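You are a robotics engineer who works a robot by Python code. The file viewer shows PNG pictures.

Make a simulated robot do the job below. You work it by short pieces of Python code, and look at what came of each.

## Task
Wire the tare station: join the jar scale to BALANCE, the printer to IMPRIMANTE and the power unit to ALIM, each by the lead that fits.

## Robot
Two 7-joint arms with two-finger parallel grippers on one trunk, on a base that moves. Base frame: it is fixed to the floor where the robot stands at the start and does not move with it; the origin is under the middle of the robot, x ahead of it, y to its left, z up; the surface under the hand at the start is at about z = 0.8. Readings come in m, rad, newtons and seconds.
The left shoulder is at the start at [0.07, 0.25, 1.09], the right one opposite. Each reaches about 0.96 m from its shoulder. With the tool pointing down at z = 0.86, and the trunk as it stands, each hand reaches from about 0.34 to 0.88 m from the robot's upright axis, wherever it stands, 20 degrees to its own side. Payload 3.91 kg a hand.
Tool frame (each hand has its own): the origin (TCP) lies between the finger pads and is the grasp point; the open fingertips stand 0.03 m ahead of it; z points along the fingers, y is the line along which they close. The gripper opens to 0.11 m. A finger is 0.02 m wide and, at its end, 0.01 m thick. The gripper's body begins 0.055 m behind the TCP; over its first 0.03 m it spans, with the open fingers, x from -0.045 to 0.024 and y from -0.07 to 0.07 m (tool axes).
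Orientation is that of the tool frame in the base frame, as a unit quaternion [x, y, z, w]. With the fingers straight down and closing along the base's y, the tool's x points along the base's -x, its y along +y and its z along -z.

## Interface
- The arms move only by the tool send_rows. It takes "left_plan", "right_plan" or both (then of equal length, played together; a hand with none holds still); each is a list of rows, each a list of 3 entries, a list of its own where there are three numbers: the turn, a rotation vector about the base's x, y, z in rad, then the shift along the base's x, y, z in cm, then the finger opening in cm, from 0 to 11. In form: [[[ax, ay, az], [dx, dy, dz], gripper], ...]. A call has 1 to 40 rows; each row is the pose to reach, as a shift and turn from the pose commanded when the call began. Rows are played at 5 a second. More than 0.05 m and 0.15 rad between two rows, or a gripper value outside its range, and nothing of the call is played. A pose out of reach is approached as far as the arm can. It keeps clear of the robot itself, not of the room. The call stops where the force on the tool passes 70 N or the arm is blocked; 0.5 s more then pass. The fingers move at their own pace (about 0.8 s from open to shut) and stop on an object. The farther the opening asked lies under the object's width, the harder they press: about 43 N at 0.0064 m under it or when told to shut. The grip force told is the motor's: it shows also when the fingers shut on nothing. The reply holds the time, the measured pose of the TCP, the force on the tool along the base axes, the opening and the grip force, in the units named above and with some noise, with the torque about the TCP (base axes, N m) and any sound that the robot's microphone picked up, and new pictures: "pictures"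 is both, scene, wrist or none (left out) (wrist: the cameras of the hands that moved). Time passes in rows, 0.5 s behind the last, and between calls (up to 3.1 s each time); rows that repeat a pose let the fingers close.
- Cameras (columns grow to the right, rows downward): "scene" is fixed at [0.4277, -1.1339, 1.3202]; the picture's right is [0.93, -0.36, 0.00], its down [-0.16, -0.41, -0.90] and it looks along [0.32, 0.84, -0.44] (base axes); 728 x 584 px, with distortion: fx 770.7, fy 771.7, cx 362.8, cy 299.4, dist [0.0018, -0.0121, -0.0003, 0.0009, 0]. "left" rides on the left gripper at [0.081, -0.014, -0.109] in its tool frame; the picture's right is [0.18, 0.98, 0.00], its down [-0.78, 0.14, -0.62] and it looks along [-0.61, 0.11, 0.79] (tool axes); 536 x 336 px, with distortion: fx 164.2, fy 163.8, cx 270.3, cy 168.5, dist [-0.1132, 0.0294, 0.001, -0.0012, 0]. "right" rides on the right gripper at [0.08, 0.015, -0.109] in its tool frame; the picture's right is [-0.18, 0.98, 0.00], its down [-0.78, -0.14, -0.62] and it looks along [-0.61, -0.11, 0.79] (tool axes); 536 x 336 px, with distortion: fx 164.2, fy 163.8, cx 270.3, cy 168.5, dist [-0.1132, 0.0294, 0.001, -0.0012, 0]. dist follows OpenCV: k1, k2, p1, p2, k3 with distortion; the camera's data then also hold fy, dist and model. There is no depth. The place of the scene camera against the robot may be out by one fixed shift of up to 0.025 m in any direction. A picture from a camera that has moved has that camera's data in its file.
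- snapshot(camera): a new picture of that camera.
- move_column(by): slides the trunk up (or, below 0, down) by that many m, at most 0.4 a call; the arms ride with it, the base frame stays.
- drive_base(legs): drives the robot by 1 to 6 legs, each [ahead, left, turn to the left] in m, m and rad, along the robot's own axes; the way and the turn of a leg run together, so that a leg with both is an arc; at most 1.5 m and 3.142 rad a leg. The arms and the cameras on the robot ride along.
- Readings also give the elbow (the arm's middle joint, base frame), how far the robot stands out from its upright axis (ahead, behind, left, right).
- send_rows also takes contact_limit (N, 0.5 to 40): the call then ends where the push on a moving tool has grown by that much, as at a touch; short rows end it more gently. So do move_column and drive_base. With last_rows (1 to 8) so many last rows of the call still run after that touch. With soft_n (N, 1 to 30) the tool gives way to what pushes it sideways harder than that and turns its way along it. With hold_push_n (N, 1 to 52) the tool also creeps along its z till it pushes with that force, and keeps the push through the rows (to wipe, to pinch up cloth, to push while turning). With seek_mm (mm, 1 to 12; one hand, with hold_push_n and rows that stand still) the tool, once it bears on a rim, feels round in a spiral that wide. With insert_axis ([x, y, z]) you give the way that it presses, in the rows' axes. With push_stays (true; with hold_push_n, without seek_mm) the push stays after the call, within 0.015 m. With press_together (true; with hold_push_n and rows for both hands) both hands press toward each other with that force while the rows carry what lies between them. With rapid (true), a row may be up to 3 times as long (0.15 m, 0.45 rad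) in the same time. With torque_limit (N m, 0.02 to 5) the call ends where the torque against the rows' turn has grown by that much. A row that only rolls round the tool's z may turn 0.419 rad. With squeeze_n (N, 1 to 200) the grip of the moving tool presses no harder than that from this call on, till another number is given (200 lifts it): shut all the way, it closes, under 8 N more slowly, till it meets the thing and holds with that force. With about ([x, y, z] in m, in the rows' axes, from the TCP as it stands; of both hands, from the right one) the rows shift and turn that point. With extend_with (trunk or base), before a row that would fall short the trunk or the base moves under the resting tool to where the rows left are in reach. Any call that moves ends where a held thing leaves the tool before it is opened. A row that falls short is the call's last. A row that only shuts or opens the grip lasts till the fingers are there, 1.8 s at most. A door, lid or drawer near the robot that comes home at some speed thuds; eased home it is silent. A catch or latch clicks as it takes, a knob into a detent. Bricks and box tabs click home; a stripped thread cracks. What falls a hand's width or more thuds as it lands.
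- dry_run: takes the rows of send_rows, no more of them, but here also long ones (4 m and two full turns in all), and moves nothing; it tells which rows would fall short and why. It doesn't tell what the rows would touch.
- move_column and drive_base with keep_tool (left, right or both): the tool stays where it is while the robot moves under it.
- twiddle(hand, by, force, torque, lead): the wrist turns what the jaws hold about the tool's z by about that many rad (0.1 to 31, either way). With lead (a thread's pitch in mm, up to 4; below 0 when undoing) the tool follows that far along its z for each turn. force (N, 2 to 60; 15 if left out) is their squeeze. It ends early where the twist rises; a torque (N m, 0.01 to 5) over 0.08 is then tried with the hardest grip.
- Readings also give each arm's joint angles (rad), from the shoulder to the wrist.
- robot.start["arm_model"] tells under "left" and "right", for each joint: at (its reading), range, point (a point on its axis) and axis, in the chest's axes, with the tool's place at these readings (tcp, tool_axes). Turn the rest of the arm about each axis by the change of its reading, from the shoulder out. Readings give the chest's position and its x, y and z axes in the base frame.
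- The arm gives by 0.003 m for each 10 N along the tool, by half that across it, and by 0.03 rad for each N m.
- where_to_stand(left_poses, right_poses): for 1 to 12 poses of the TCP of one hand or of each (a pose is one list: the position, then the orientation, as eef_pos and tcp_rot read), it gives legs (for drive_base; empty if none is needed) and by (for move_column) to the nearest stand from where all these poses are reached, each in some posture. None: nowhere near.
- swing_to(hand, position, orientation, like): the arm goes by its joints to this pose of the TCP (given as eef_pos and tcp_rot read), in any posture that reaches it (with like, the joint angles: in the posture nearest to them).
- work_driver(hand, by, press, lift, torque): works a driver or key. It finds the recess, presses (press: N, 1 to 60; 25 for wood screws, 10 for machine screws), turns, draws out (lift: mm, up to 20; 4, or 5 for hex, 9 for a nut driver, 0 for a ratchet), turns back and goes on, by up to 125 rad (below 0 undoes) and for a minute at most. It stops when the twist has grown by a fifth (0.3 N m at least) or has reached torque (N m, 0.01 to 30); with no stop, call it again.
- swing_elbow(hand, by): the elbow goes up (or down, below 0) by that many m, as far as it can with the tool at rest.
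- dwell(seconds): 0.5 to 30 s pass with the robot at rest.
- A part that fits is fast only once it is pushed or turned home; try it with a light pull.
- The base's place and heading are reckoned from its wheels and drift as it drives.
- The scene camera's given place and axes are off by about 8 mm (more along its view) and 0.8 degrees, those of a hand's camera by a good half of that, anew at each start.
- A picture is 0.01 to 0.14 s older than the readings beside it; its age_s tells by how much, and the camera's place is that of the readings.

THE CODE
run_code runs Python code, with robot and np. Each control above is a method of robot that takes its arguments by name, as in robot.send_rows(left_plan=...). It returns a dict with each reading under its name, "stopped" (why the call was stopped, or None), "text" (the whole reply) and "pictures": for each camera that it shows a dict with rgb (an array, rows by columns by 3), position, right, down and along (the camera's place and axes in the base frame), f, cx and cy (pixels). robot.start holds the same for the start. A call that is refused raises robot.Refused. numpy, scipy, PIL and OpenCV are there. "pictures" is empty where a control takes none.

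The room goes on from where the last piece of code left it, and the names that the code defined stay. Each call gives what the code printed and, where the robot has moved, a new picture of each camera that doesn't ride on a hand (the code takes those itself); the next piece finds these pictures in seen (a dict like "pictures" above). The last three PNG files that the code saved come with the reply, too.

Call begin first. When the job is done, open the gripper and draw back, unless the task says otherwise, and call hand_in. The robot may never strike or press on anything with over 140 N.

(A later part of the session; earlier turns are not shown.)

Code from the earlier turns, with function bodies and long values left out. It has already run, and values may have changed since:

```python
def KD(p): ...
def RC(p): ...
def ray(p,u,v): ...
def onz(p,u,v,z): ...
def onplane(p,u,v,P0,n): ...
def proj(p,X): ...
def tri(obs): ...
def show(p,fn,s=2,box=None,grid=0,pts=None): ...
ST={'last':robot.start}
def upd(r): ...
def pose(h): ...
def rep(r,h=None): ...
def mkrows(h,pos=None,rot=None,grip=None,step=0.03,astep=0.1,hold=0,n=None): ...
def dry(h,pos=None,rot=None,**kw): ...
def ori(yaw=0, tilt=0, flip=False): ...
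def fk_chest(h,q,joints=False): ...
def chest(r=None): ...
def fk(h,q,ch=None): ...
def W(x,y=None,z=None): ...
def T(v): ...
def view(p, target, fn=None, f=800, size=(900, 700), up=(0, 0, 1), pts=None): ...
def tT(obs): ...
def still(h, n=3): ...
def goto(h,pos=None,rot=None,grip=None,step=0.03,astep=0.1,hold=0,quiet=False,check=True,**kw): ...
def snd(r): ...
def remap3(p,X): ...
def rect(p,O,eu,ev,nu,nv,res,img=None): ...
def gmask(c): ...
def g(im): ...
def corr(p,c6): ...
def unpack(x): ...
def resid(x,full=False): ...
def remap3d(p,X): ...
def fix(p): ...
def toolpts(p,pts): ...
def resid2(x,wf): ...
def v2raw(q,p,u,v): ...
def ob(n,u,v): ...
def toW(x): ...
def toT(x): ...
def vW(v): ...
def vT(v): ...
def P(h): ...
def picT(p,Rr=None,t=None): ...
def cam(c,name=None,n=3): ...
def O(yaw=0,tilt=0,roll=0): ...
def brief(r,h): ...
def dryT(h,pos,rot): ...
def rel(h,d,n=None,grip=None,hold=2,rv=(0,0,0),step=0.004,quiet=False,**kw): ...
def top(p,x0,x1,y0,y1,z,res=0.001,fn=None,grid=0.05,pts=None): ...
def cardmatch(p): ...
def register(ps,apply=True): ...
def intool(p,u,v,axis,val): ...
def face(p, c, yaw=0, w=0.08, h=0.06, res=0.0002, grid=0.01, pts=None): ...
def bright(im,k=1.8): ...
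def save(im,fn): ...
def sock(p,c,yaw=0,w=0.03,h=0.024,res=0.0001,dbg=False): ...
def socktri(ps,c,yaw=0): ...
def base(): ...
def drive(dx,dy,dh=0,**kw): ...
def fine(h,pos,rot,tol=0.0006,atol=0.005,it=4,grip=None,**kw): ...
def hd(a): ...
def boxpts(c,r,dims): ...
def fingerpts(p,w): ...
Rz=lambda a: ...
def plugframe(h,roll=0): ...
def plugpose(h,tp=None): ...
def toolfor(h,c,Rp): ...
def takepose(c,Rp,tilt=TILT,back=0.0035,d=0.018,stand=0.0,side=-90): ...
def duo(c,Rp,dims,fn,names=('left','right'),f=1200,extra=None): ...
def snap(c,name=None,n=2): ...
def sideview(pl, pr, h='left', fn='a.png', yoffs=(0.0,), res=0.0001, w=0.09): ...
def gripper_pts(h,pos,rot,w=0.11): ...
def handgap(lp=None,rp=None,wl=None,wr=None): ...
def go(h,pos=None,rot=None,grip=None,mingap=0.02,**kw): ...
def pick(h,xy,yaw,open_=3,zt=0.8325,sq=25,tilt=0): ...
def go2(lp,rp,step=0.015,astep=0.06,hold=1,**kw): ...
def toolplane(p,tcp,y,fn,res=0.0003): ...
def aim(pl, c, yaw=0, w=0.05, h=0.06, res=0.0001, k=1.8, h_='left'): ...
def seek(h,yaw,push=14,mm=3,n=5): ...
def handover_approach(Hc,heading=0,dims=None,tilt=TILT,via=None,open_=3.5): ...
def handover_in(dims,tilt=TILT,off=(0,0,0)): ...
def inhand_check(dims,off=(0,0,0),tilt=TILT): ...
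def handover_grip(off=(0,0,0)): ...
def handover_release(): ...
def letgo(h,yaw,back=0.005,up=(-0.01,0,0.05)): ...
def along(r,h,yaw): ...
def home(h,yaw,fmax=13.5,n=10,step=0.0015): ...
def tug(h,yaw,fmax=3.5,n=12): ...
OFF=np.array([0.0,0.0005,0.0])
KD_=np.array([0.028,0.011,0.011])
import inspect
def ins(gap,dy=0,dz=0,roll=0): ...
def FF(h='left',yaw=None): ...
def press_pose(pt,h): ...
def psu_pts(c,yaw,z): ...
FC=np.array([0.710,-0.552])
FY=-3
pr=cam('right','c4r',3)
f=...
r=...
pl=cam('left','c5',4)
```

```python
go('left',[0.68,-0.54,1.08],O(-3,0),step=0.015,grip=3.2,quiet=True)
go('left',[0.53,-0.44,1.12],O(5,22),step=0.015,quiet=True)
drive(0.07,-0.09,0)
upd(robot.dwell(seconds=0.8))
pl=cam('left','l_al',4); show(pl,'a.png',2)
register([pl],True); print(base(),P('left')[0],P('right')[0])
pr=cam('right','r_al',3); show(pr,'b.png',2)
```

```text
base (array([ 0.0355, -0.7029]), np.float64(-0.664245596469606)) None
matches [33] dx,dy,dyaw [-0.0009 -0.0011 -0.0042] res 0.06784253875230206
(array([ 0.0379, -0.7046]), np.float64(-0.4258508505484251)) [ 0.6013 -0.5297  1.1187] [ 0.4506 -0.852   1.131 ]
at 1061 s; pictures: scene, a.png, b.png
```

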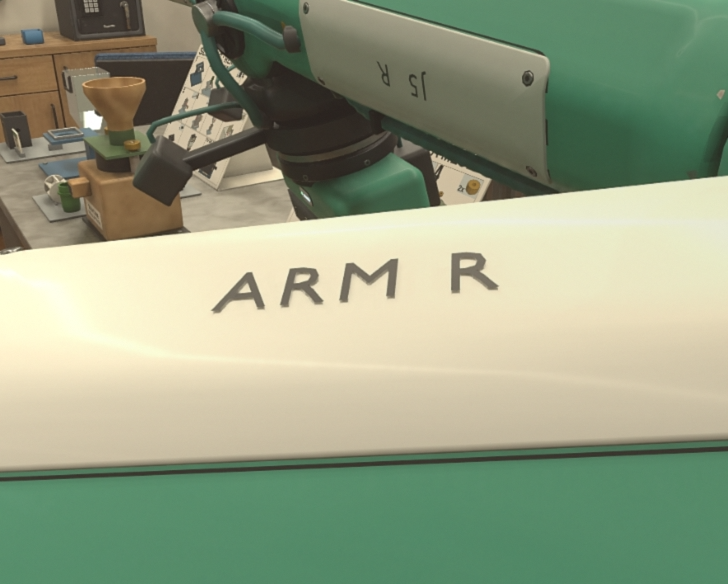

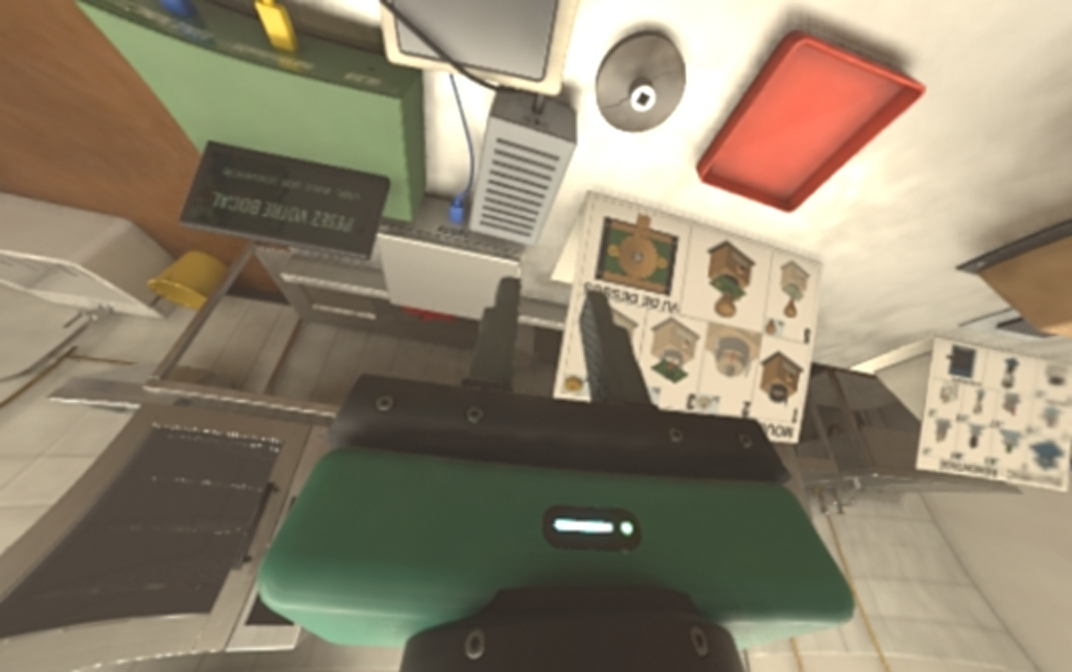

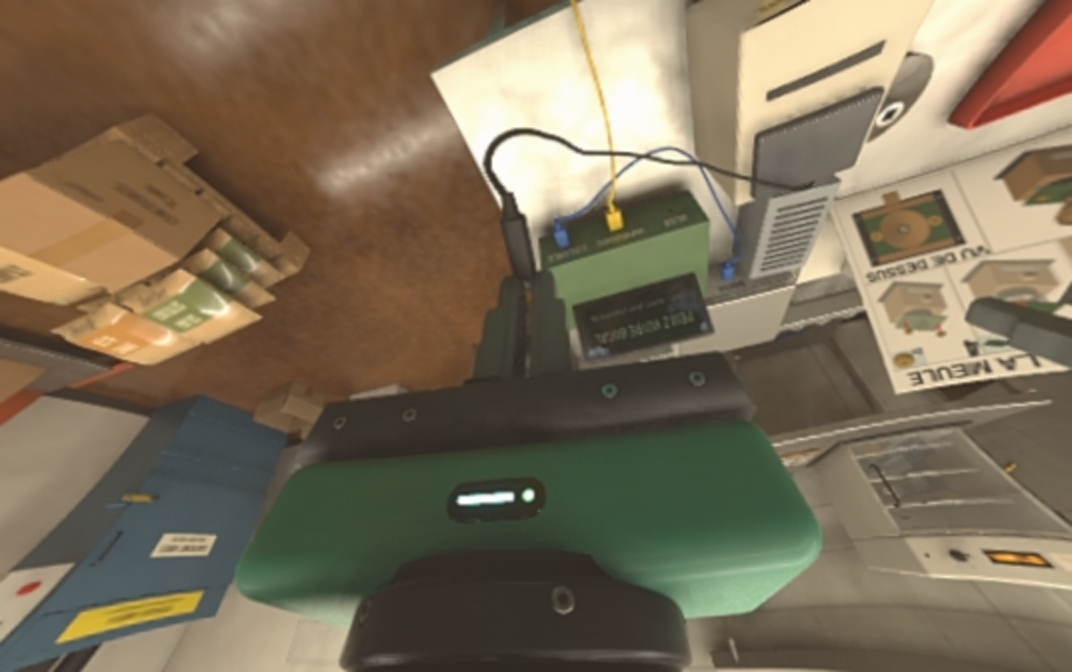

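```python
Hc=np.array([0.585,-0.79,1.01])
go('right',[0.55,-0.84,1.08],O(0,5,20),step=0.012,quiet=True)
handover_approach(Hc,0,KD_,via=([0.56,-0.65,1.12],O(0,25,-40)),open_=3.2)
```

```text
right T [ 0.6089 -0.8083  1.0264] F [-0.1 -0.1 -0.3] Tq [ 0.    0.02 -0.03] w 0.0042 gf 27.1 j [ 1.23  0.8  -1.27  1.81 -1.3   1.05 -2.29] elb [ 0.38 -1.23  1.13]
left T [ 0.5529 -0.7471  1.0515] F [ 0.4 -0.4 -0.1] Tq [ 0.    0.   -0.01] w 0.0315 gf 0.1 j [ 1.57  0.58 -1.7   2.15 -2.3   0.78 -1.07] elb [ 0.45 -0.26  1.22]
at 1070 s; pictures: scene, a.png, b.png
```

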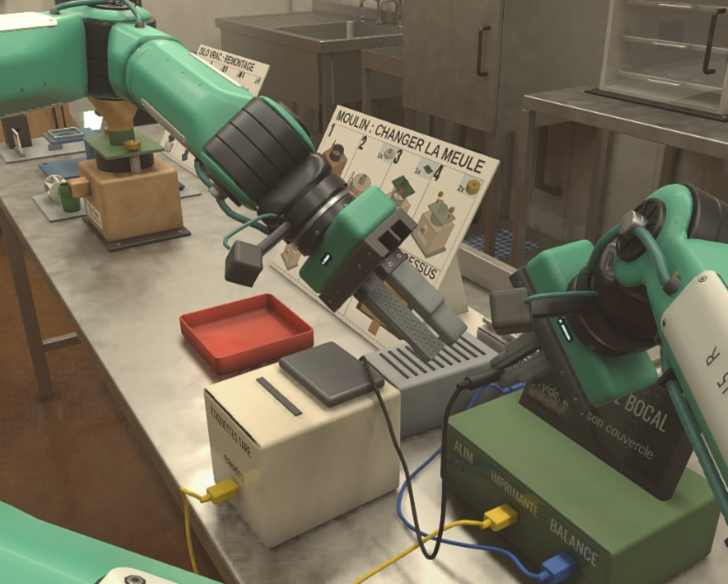

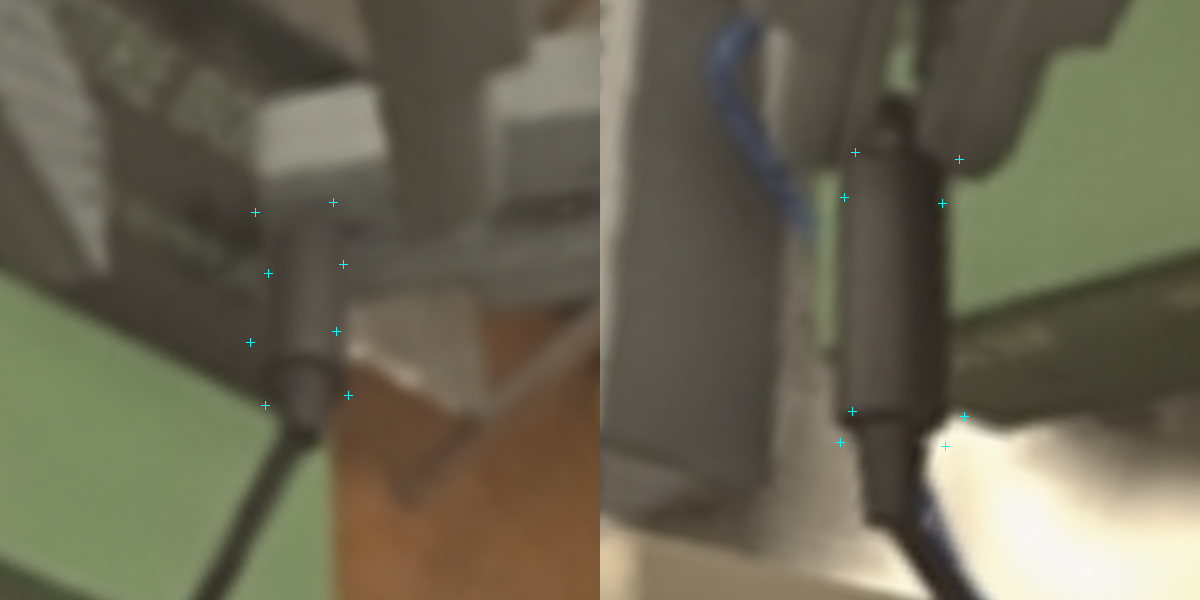

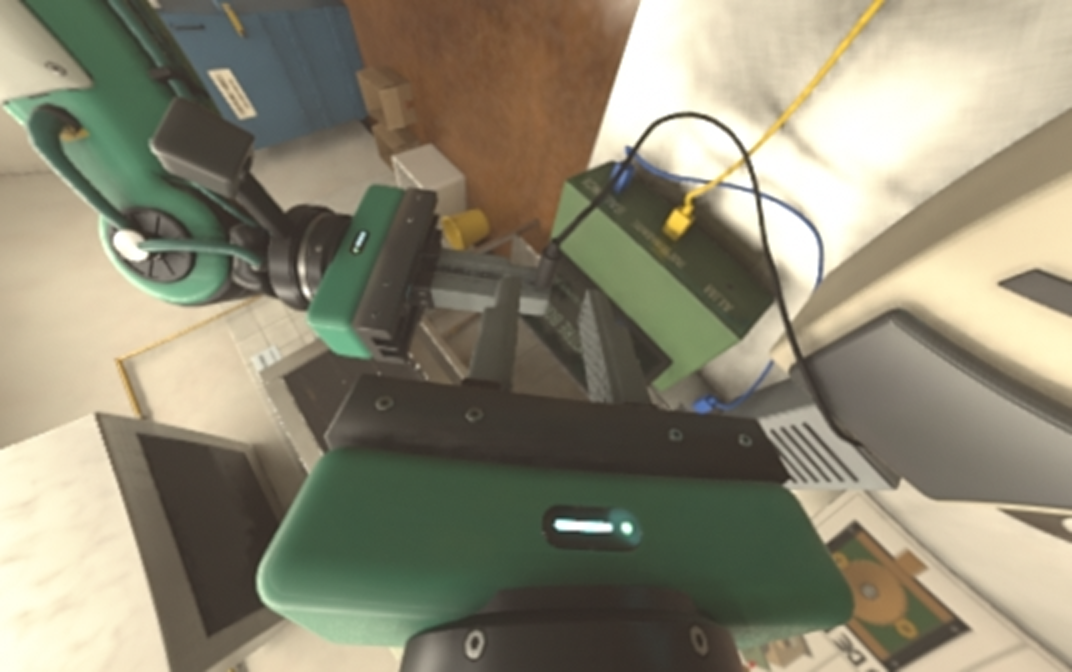

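```python
handover_in(KD_,off=OFF+[-0.001,0,0])
inhand_check(KD_,OFF); brief(ST['last'],'left'); brief(ST['last'],'right')
```

```text
fine left d mm [-0.2  1.   0.6] drot deg [-0.08  0.43 -0.1 ] F [-0.2  0.1  0. ] it 1
plug in left tool [-0.0026 -0.001   0.0199]
plug in left tool [-0.0036 -0.001   0.0204] by readings [-0.0041 -0.0004  0.0209] fingertip corner behind body front mm 4.1
left T [ 0.5715 -0.7787  1.0208] F [-0.4 -0.1 -0.1] Tq [ 0.01 -0.   -0.01] w 0.0315 gf 0.1 j [ 1.5   0.49 -1.71  2.04 -2.35  0.76 -1.07] elb [ 0.47 -0.29  1.19]
right T [ 0.609  -0.8096  1.0265] F [ 0.   0.1 -0.3] Tq [-0.01  0.02 -0.03] w 0.0042 gf 27.0 j [ 1.24  0.8  -1.28  1.82 -1.3   1.04 -2.29] elb [ 0.37 -1.24  1.13]
at 1075 s; pictures: scene, a.png
```

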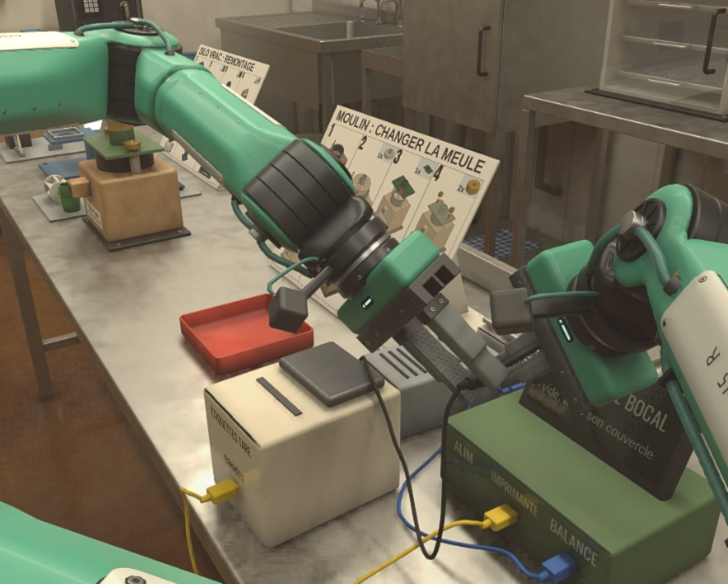

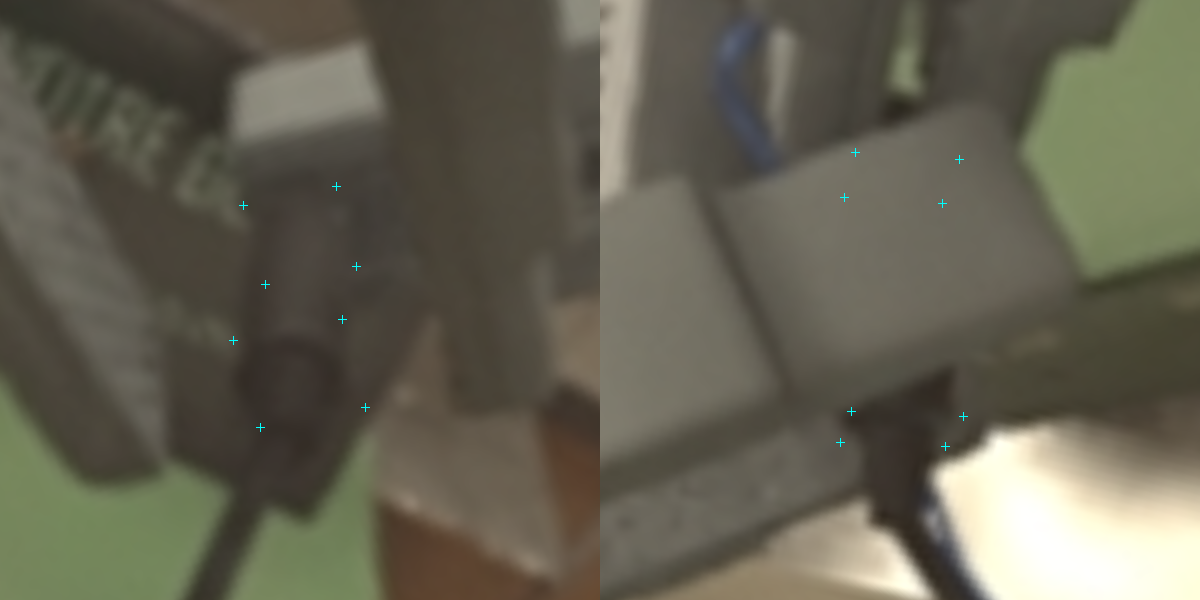

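```python
handover_grip(OFF)
w=ST['last']['left_width']; print(w)
if 0.007<w<0.0125:
    pl,pr=handover_release()
    sideview(pl,pr,fn='b.png')
```

```text
left T [ 0.5717 -0.7789  1.0211] F [-0.5 -1.   0.5] Tq [-0.03 -0.01 -0.04] w 0.0104 gf 42.8 j [ 1.5   0.49 -1.71  2.04 -2.35  0.76 -1.07] elb [ 0.47 -0.29  1.19]
right T [ 0.6091 -0.8093  1.0262] F [ 0.6  0.8 -0.9] Tq [ 0.01  0.02 -0.03] w 0.0042 gf 26.8 j [ 1.24  0.8  -1.28  1.82 -1.3   1.04 -2.29] elb [ 0.37 -1.24  1.13]
[-0.0038  0.      0.0192] [-0.0436 -0.3134  0.2652]
0.0104
right T [ 0.6196 -0.8409  1.0627] F [ 0.1 -0.5  0.2] Tq [0.01 0.03 0.  ] w 0.0301 gf 0.1 j [ 1.27  0.84 -1.23  1.78 -1.22  1.13 -2.34] elb [ 0.37 -1.24  1.14]
at 1081 s; pictures: scene, a.png, b.png
```

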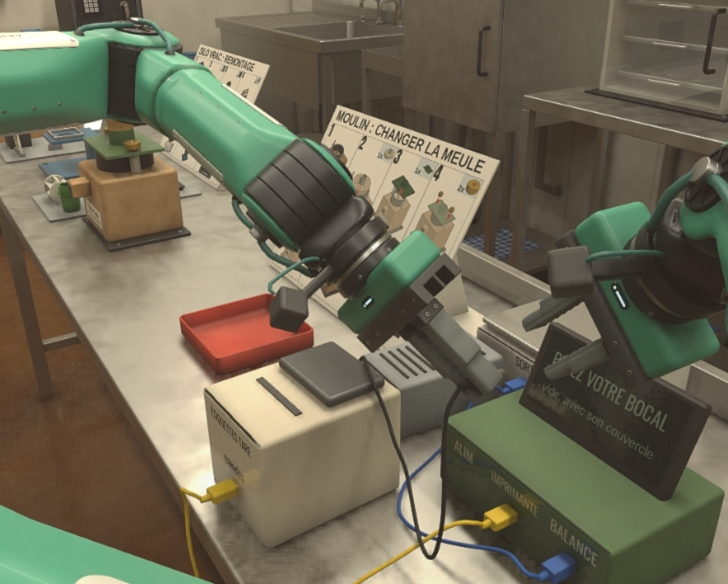

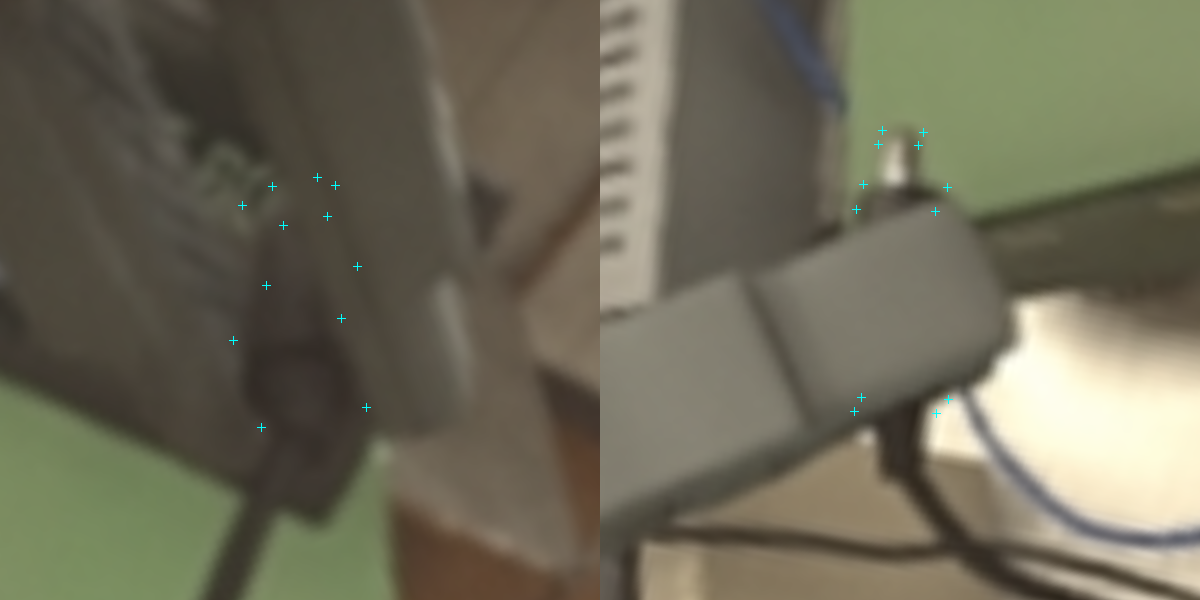

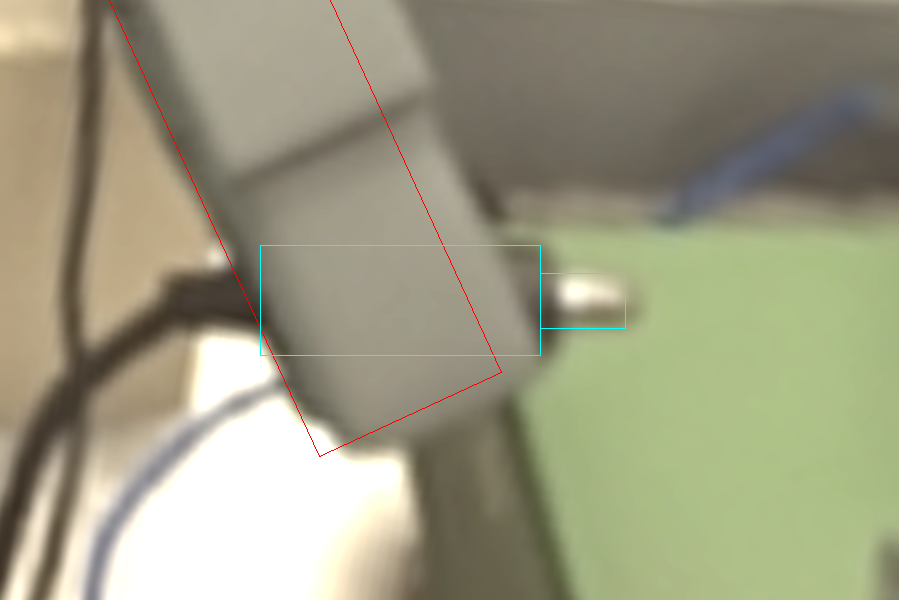

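```python
go('right',[0.55,-1.0,1.12],O(10,10,25),step=0.015)
SK=np.array([0.637,-0.706,0.839]); SY=0
def boxd(pts,c,yaw,half):
    l=Rz(yaw).inv().apply(pts-np.array(c)); d=np.abs(l)-np.array(half)
    return (np.linalg.norm(np.maximum(d,0),axis=1)+np.minimum(d.max(1),0))
OB={'printer':((0.505,-0.603,0.866),2.9,(0.081,0.067,0.066)),'station':((0.71,-0.784,0.839),0,(0.0725,0.116,0.039)),'yplug':((0.615,-0.785,0.839),0,(0.022,0.010,0.007)),'table':((0.7,-0.5,0.7),0,(0.31,0.43,0.1))}
for roll in (0,10,15,20,25,30,35):
    for gap in (0.02,-0.0085):
        pose=ins(gap,roll=roll); g=gripper_pts('left',*pose,0.011)
        print(roll,gap,{k:round(float(boxd(g,*v).min()),4) for k,v in OB.items()})
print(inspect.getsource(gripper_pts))
for roll in (15,25): print(roll,dryT('left',*ins(0.02,roll=roll)))
```

```text
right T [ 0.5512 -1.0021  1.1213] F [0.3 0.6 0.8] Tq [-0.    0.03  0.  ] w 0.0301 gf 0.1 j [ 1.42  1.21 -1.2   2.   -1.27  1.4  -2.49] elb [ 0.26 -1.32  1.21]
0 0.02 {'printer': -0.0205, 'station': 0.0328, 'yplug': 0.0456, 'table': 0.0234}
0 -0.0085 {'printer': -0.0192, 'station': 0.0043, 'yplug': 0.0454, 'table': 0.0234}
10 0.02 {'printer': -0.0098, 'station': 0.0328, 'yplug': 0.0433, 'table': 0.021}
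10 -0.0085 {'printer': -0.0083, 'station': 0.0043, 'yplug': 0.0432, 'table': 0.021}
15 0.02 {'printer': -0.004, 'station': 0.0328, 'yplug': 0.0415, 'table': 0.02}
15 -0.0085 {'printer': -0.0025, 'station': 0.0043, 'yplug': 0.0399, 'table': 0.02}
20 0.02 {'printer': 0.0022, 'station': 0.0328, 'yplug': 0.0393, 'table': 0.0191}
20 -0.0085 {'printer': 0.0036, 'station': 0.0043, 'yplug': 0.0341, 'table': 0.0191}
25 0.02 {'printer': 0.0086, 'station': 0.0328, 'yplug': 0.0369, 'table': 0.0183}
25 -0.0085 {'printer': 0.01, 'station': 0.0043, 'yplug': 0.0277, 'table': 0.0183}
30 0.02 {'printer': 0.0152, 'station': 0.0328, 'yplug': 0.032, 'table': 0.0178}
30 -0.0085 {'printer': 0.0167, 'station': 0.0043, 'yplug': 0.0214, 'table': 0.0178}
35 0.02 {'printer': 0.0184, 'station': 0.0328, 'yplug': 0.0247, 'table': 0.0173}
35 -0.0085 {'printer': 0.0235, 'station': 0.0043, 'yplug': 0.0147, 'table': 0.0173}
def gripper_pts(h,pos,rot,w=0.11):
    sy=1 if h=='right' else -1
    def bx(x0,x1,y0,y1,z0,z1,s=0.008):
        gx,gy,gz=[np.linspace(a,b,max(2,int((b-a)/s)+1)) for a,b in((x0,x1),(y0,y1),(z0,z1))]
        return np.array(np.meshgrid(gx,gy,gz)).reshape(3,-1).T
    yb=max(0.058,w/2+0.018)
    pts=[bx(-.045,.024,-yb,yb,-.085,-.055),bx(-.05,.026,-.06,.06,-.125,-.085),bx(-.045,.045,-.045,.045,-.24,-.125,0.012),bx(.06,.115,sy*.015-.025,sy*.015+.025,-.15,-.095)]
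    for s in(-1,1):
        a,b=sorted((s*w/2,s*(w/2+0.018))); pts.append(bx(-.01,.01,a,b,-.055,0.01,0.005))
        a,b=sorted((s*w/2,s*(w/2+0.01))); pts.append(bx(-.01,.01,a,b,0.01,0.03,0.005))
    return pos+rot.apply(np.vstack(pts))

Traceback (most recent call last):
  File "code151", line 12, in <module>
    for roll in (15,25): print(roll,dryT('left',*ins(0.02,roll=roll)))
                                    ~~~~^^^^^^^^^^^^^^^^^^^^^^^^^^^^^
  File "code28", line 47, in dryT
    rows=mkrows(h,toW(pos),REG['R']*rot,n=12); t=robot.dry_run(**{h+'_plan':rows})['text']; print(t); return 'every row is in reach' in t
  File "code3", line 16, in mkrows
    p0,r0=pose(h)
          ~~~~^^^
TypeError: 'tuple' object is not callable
at 1084 s; pictures: scene
```

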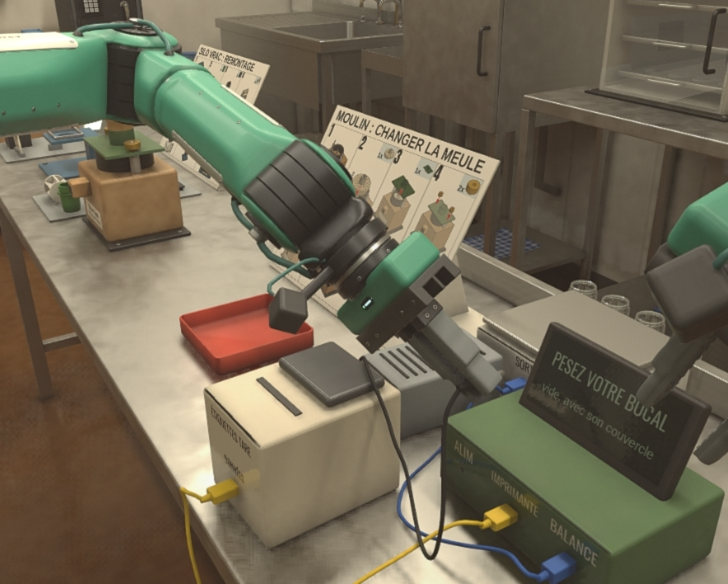

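```python
import linecache,re
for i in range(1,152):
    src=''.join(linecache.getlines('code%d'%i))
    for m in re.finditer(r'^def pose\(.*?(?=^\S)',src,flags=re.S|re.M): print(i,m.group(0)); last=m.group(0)
exec(last)
print(pose('left')[0],P('left')[0])
for roll in (25,30): print(roll,dryT('left',*ins(0.02,roll=roll)))
```

```text
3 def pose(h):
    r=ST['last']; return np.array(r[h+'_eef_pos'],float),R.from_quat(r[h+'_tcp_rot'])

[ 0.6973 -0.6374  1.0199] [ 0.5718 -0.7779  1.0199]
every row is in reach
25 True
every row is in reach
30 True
at 1084 s; pictures: scene
```

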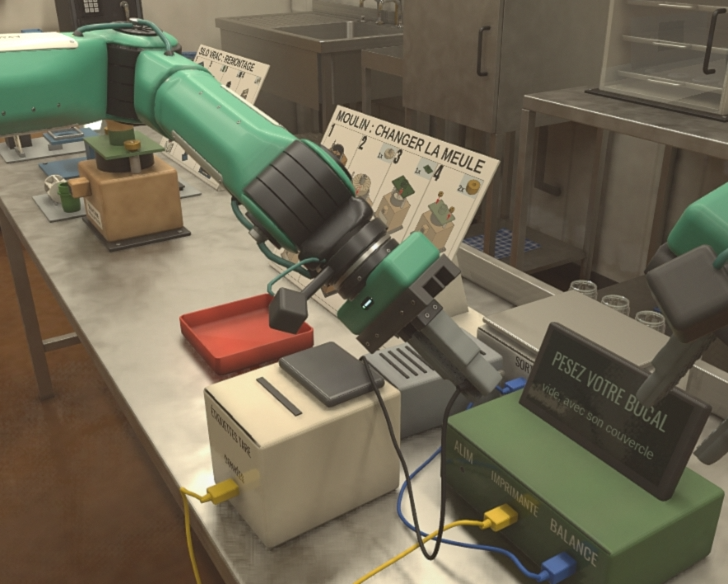

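```python
go('right',[0.58,-1.08,1.10],O(10,10,30),step=0.015,quiet=True)
RL=30
go('left',*ins(0.03,dy=-0.06,dz=0.15,roll=RL),step=0.012,astep=0.06,hold=1)
q=ins(0.025,dy=-0.035,dz=0.07,roll=RL); g=gripper_pts('left',*q,0.011); print({k:round(float(boxd(g,*v).min()),4) for k,v in OB.items()})
go('left',*q,step=0.008,hold=2,contact_limit=4)
upd(robot.dwell(seconds=0.8))
pa=cam('left','al_a',5); show(pa,'a.png',2)
save(bright(face(pa,SK,SY,0.12,0.10,0.00015,grid=0.01),1.8),'b.png')
```

```text
left T [ 0.5723 -0.7729  1.0039] F [-0.4 -0.1 -0.2] Tq [0.01 0.02 0.01] w 0.0104 gf 42.9 j [ 1.84 -0.12 -2.01  1.63 -1.7   1.63 -1.54] elb [ 0.49 -0.52  1.32]
{'printer': 0.0535, 'station': 0.0415, 'yplug': 0.0517, 'table': 0.0878}
left T [ 0.5789 -0.7509  0.921 ] F [ 0.  -0.5  0.4] Tq [ 0.02 -0.02  0.03] w 0.0104 gf 43.5 j [ 1.73 -0.12 -2.13  1.61 -1.81  1.55 -1.48] elb [ 0.5  -0.52  1.27]
at 1096 s; pictures: scene, a.png, b.png
```

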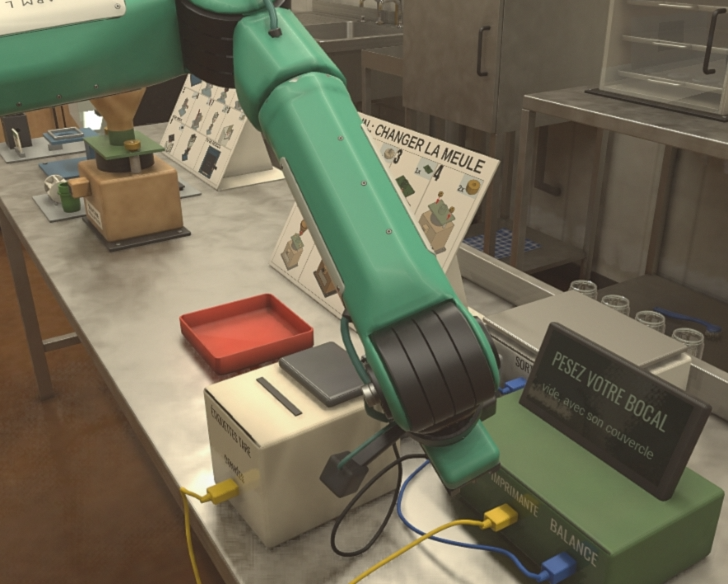

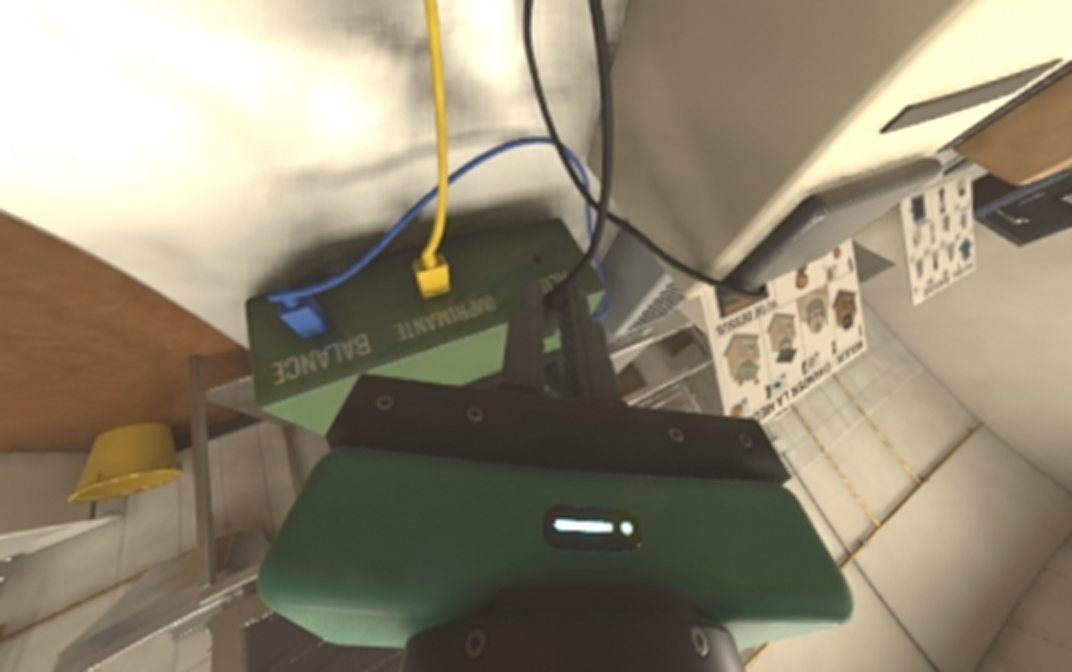

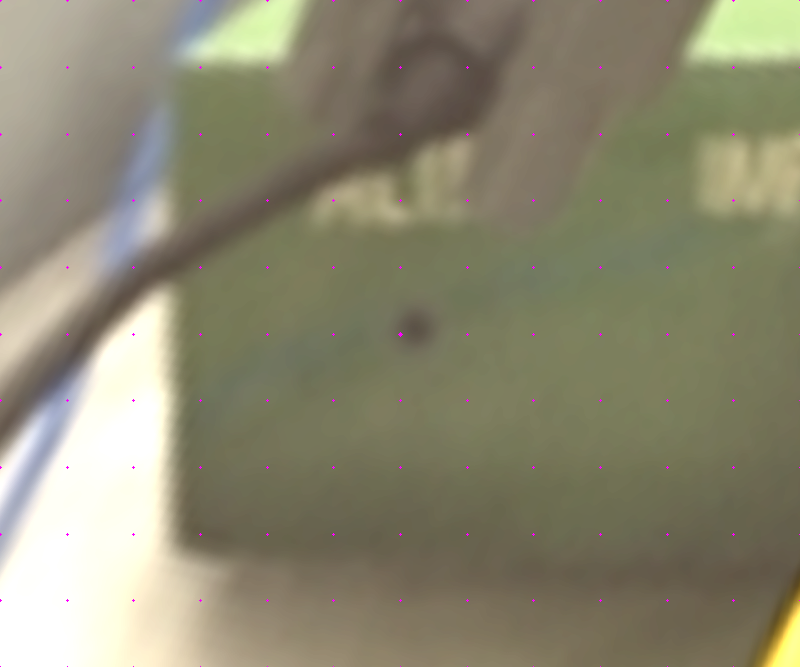

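```python
def faceray(p,c,yaw,uv,w=0.12,h=0.10,res=0.00015):
    X=np.array(c)+Rz(yaw).apply([0,-1.,0])*(uv[0]*res-w/2)+np.array([0,0,-1.])*(uv[1]*res-h/2); d=X-p['position']; return p['position'],d/np.linalg.norm(d)
rays=[faceray(pa,SK,SY,(415,328))]
q=ins(0.03,dy=-0.015,dz=0.11,roll=5); g=gripper_pts('left',*q,0.011); print({k:round(float(boxd(g,*v).min()),4) for k,v in OB.items()})
go('left',*q,step=0.008,hold=2,contact_limit=4)
upd(robot.dwell(seconds=0.8))
pb=cam('left','al_b',5); show(pb,'a.png',2); print(pa['position'],pb['position'])
save(bright(face(pb,SK,SY,0.12,0.10,0.00015,grid=0.01),1.8),'b.png')
```

```text
{'printer': 0.0377, 'station': 0.0758, 'yplug': 0.0963, 'table': 0.1322}
left T [ 0.5742 -0.7225  0.9649] F [-0.  -0.4  0.4] Tq [ 0.01 -0.   -0.03] w 0.0104 gf 43.7 j [ 1.78  0.2  -2.01  1.89 -1.94  1.29 -1.35] elb [ 0.49 -0.4   1.29]
[ 0.4524 -0.8009  0.968 ] [ 0.4479 -0.7474  1.0286]
at 1099 s; pictures: scene, a.png, b.png
```

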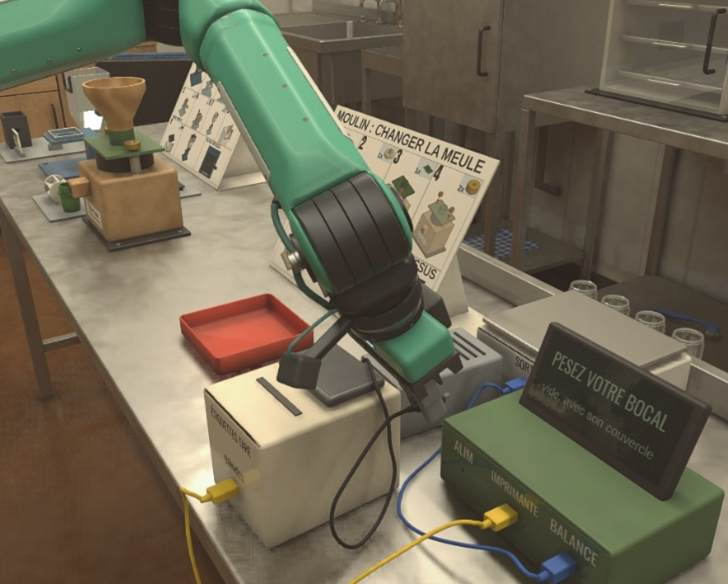

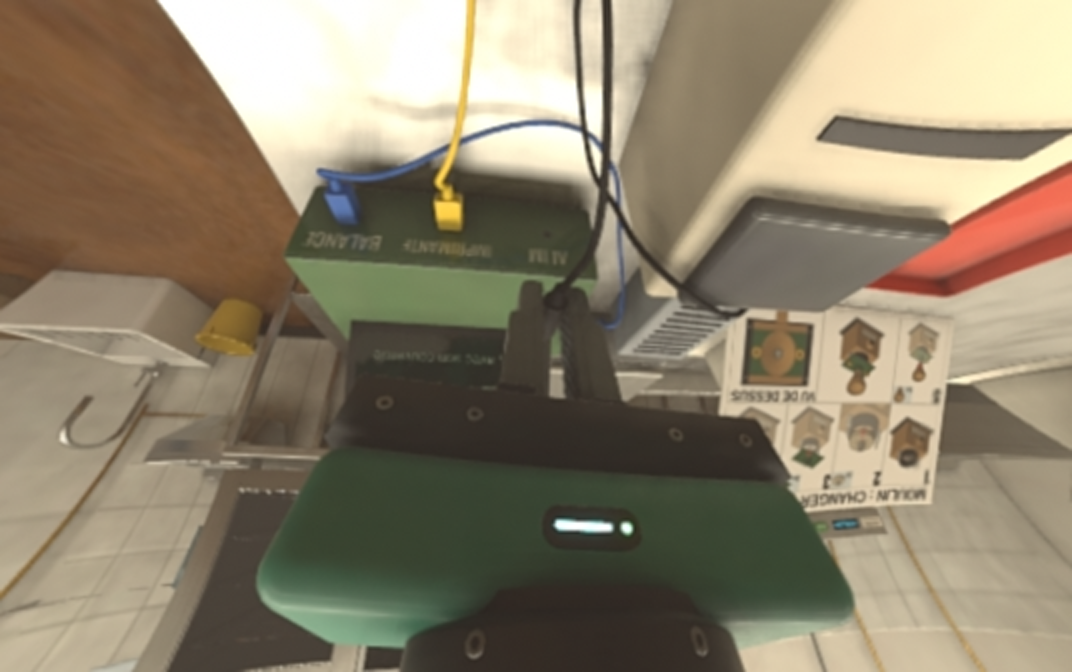

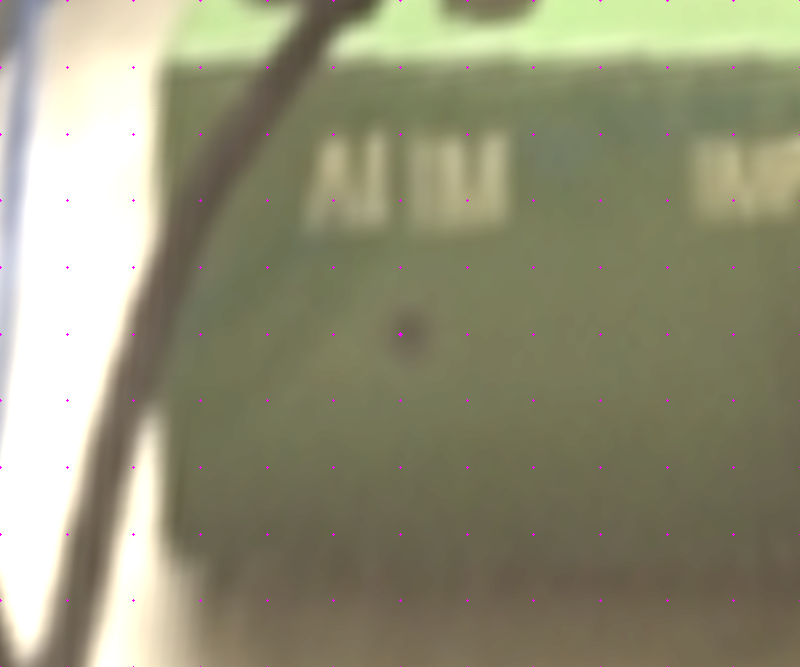

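```python
SK=np.array([0.637,-0.7077,0.8393])
go('left',*ins(0.025,dy=-0.035,dz=0.07,roll=RL),step=0.008,hold=1,contact_limit=4,quiet=True)
go('left',*ins(0.018,dy=-0.015,dz=0.025,roll=RL),step=0.005,hold=2,contact_limit=3)
upd(robot.dwell(seconds=0.6))
pa=cam('left','al_c',5); show(pa,'a.png',2)
save(bright(face(pa,SK,SY,0.12,0.10,0.00015,grid=0.01),1.8),'b.png')
```

```text
left T [ 0.5852 -0.7332  0.8778] F [0.6 0.5 0.1] Tq [ 0.01  0.03 -0.02] w 0.0104 gf 43.6 j [ 1.66 -0.1  -2.19  1.59 -1.87  1.49 -1.47] elb [ 0.5  -0.51  1.25]
at 1105 s; pictures: scene, a.png, b.png
```

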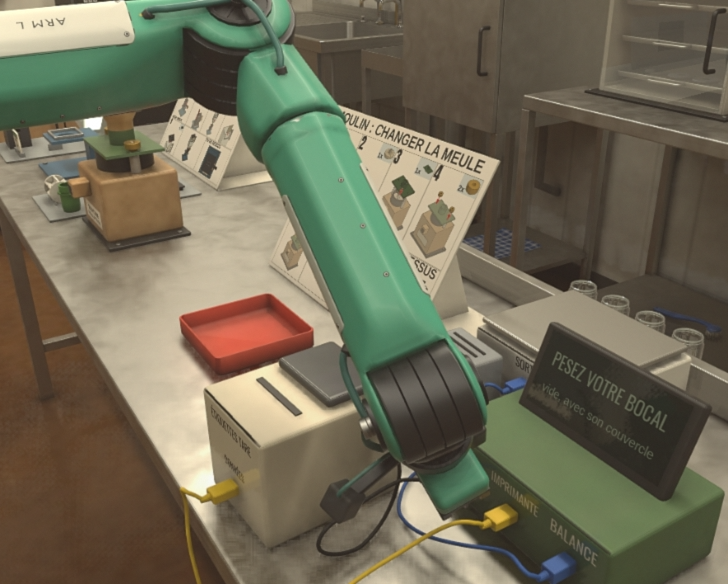

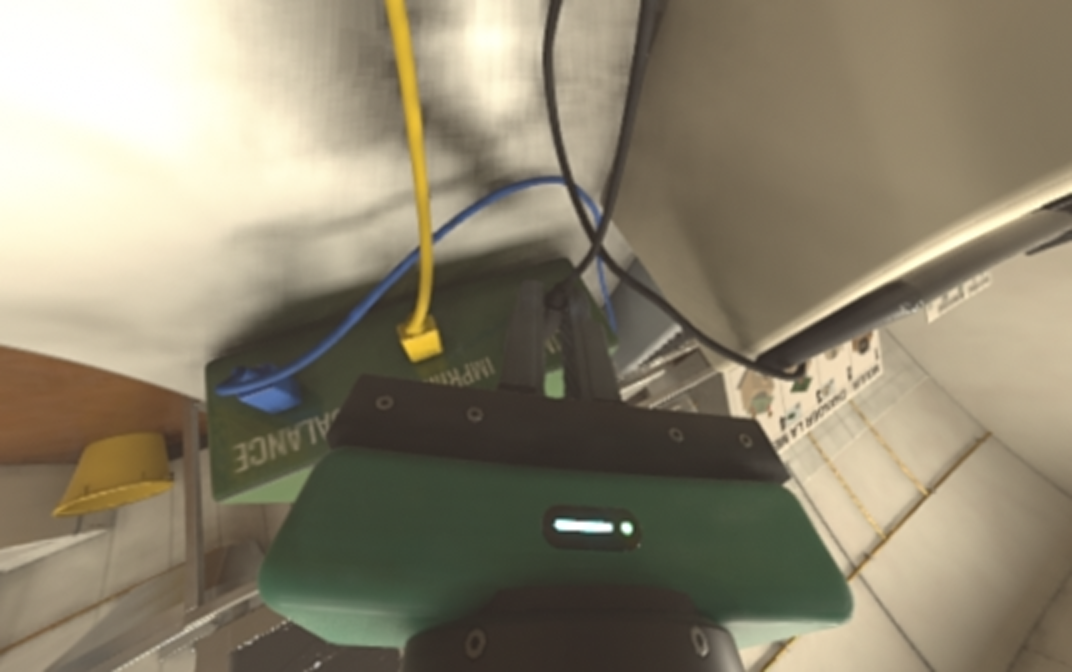

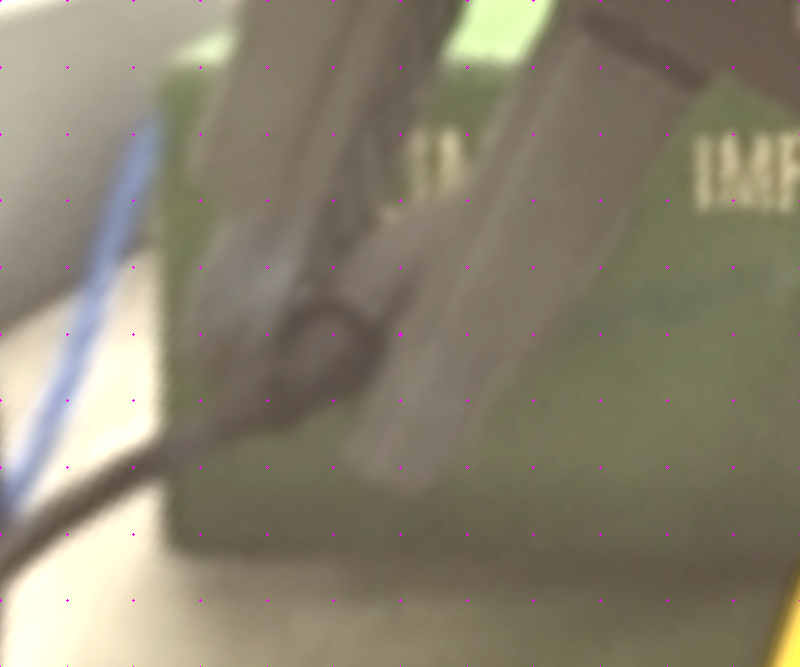

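```python
SK=np.array([0.637,-0.7088,0.8403])
go('left',*ins(0.008,roll=RL),step=0.004,hold=2,contact_limit=3)
fine('left',*ins(0.008,roll=RL),it=1)
upd(robot.dwell(seconds=0.6)); FF()
pl=cam('left','al_d',6)
save(aim(pl,SK,SY,w=0.12,h=0.10,res=0.00015,k=1.8),'a.png')
```

```text
left T [ 0.5947 -0.7154  0.8551] F [ 0.6 -0.4  0.7] Tq [0.03 0.   0.  ] w 0.0104 gf 42.5 j [ 1.63 -0.08 -2.23  1.57 -1.91  1.46 -1.48] elb [ 0.5  -0.51  1.23]
fine left d mm [ 1.   0.  -1.2] drot deg [-0.18  0.19  0.02] F [-0.4  0.1  0.3] it 1
F along,left,up [-0.28 -0.03 -0.13] w 0.0103 pos [-40.9  -7.8  12.6]
tip [ 0.6313 -0.7068  0.8398] gap 0.0057 hit [ 0.637  -0.7068  0.8398] plug rpy [29.9  0.2  0.1]
at 1109 s; pictures: scene, a.png
```

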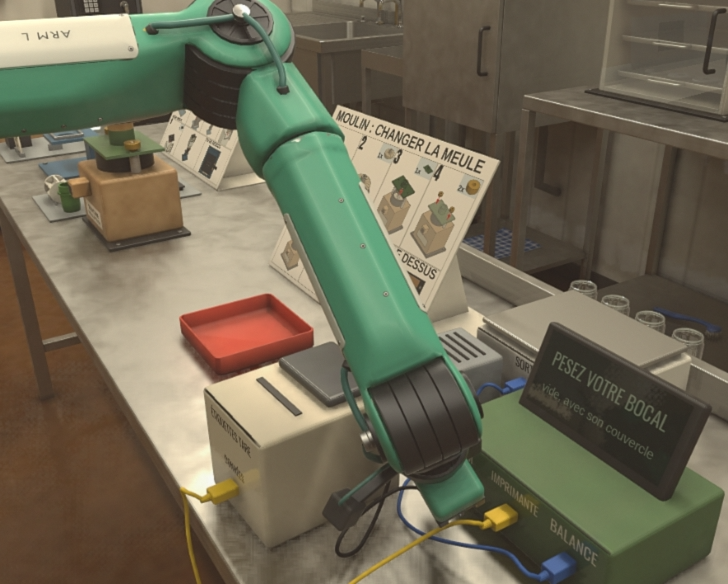

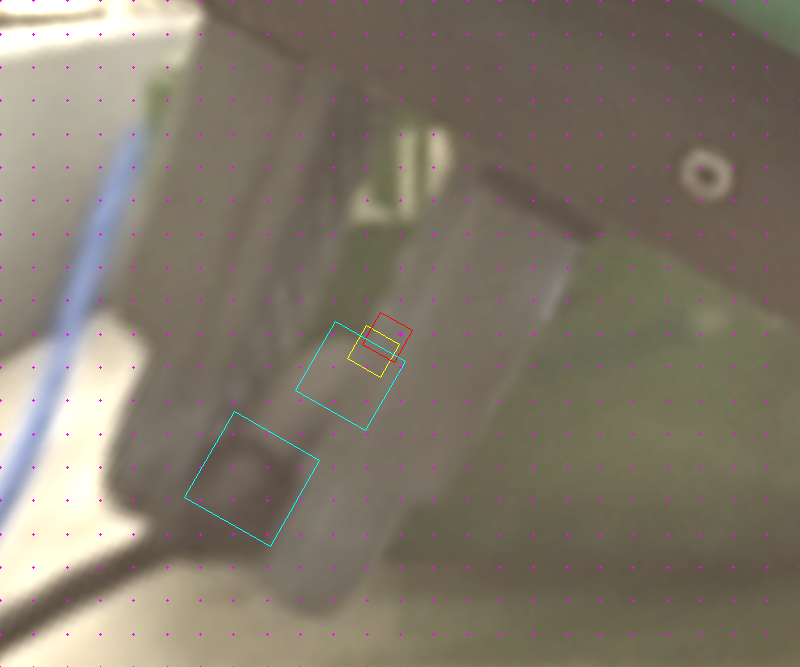

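```python
r=rel('left',[0,-0.0009,0.0011],step=0.001,hold=2,quiet=True)
p0=P('left')[0]
r=rel('left',[0.014,0,0],step=0.002,hold=2,contact_limit=4); snd(r)
FF()
c,Rp=plugpose('left'); print('tip depth mm',1000*(c+Rp.apply([0.0225,0,0])-SK)@hd(SY), P('left')[0]-p0)
pl=cam('left','al_e',6)
save(aim(pl,SK,SY,w=0.12,h=0.10,res=0.00015,k=1.8),'a.png')
```

```text
left T [ 0.6032 -0.7181  0.8552] F [ 0.1 -0.6  2.5] Tq [ 0.01 -0.08 -0.01] w 0.0099 gf 42.7 j [ 1.63 -0.08 -2.23  1.54 -1.91  1.45 -1.5 ] elb [ 0.5  -0.51  1.23]
STOPPED stopped in row 6 (left hand): the force on the tool changed by as much as was asked; the commanded pose now lies on the row's line, as far along as the tool got
F along,left,up [0.29 0.09 2.51] w 0.0099 pos [-33.9  -9.3  14.9]
tip depth mm 0.13986634676732557 [ 0.0074 -0.0009  0.0006]
tip [ 0.6375 -0.7083  0.841 ] gap -0.0005 hit [ 0.637  -0.7083  0.841 ] plug rpy [30.  -0.1  0. ]
at 1113 s; pictures: scene, a.png
```

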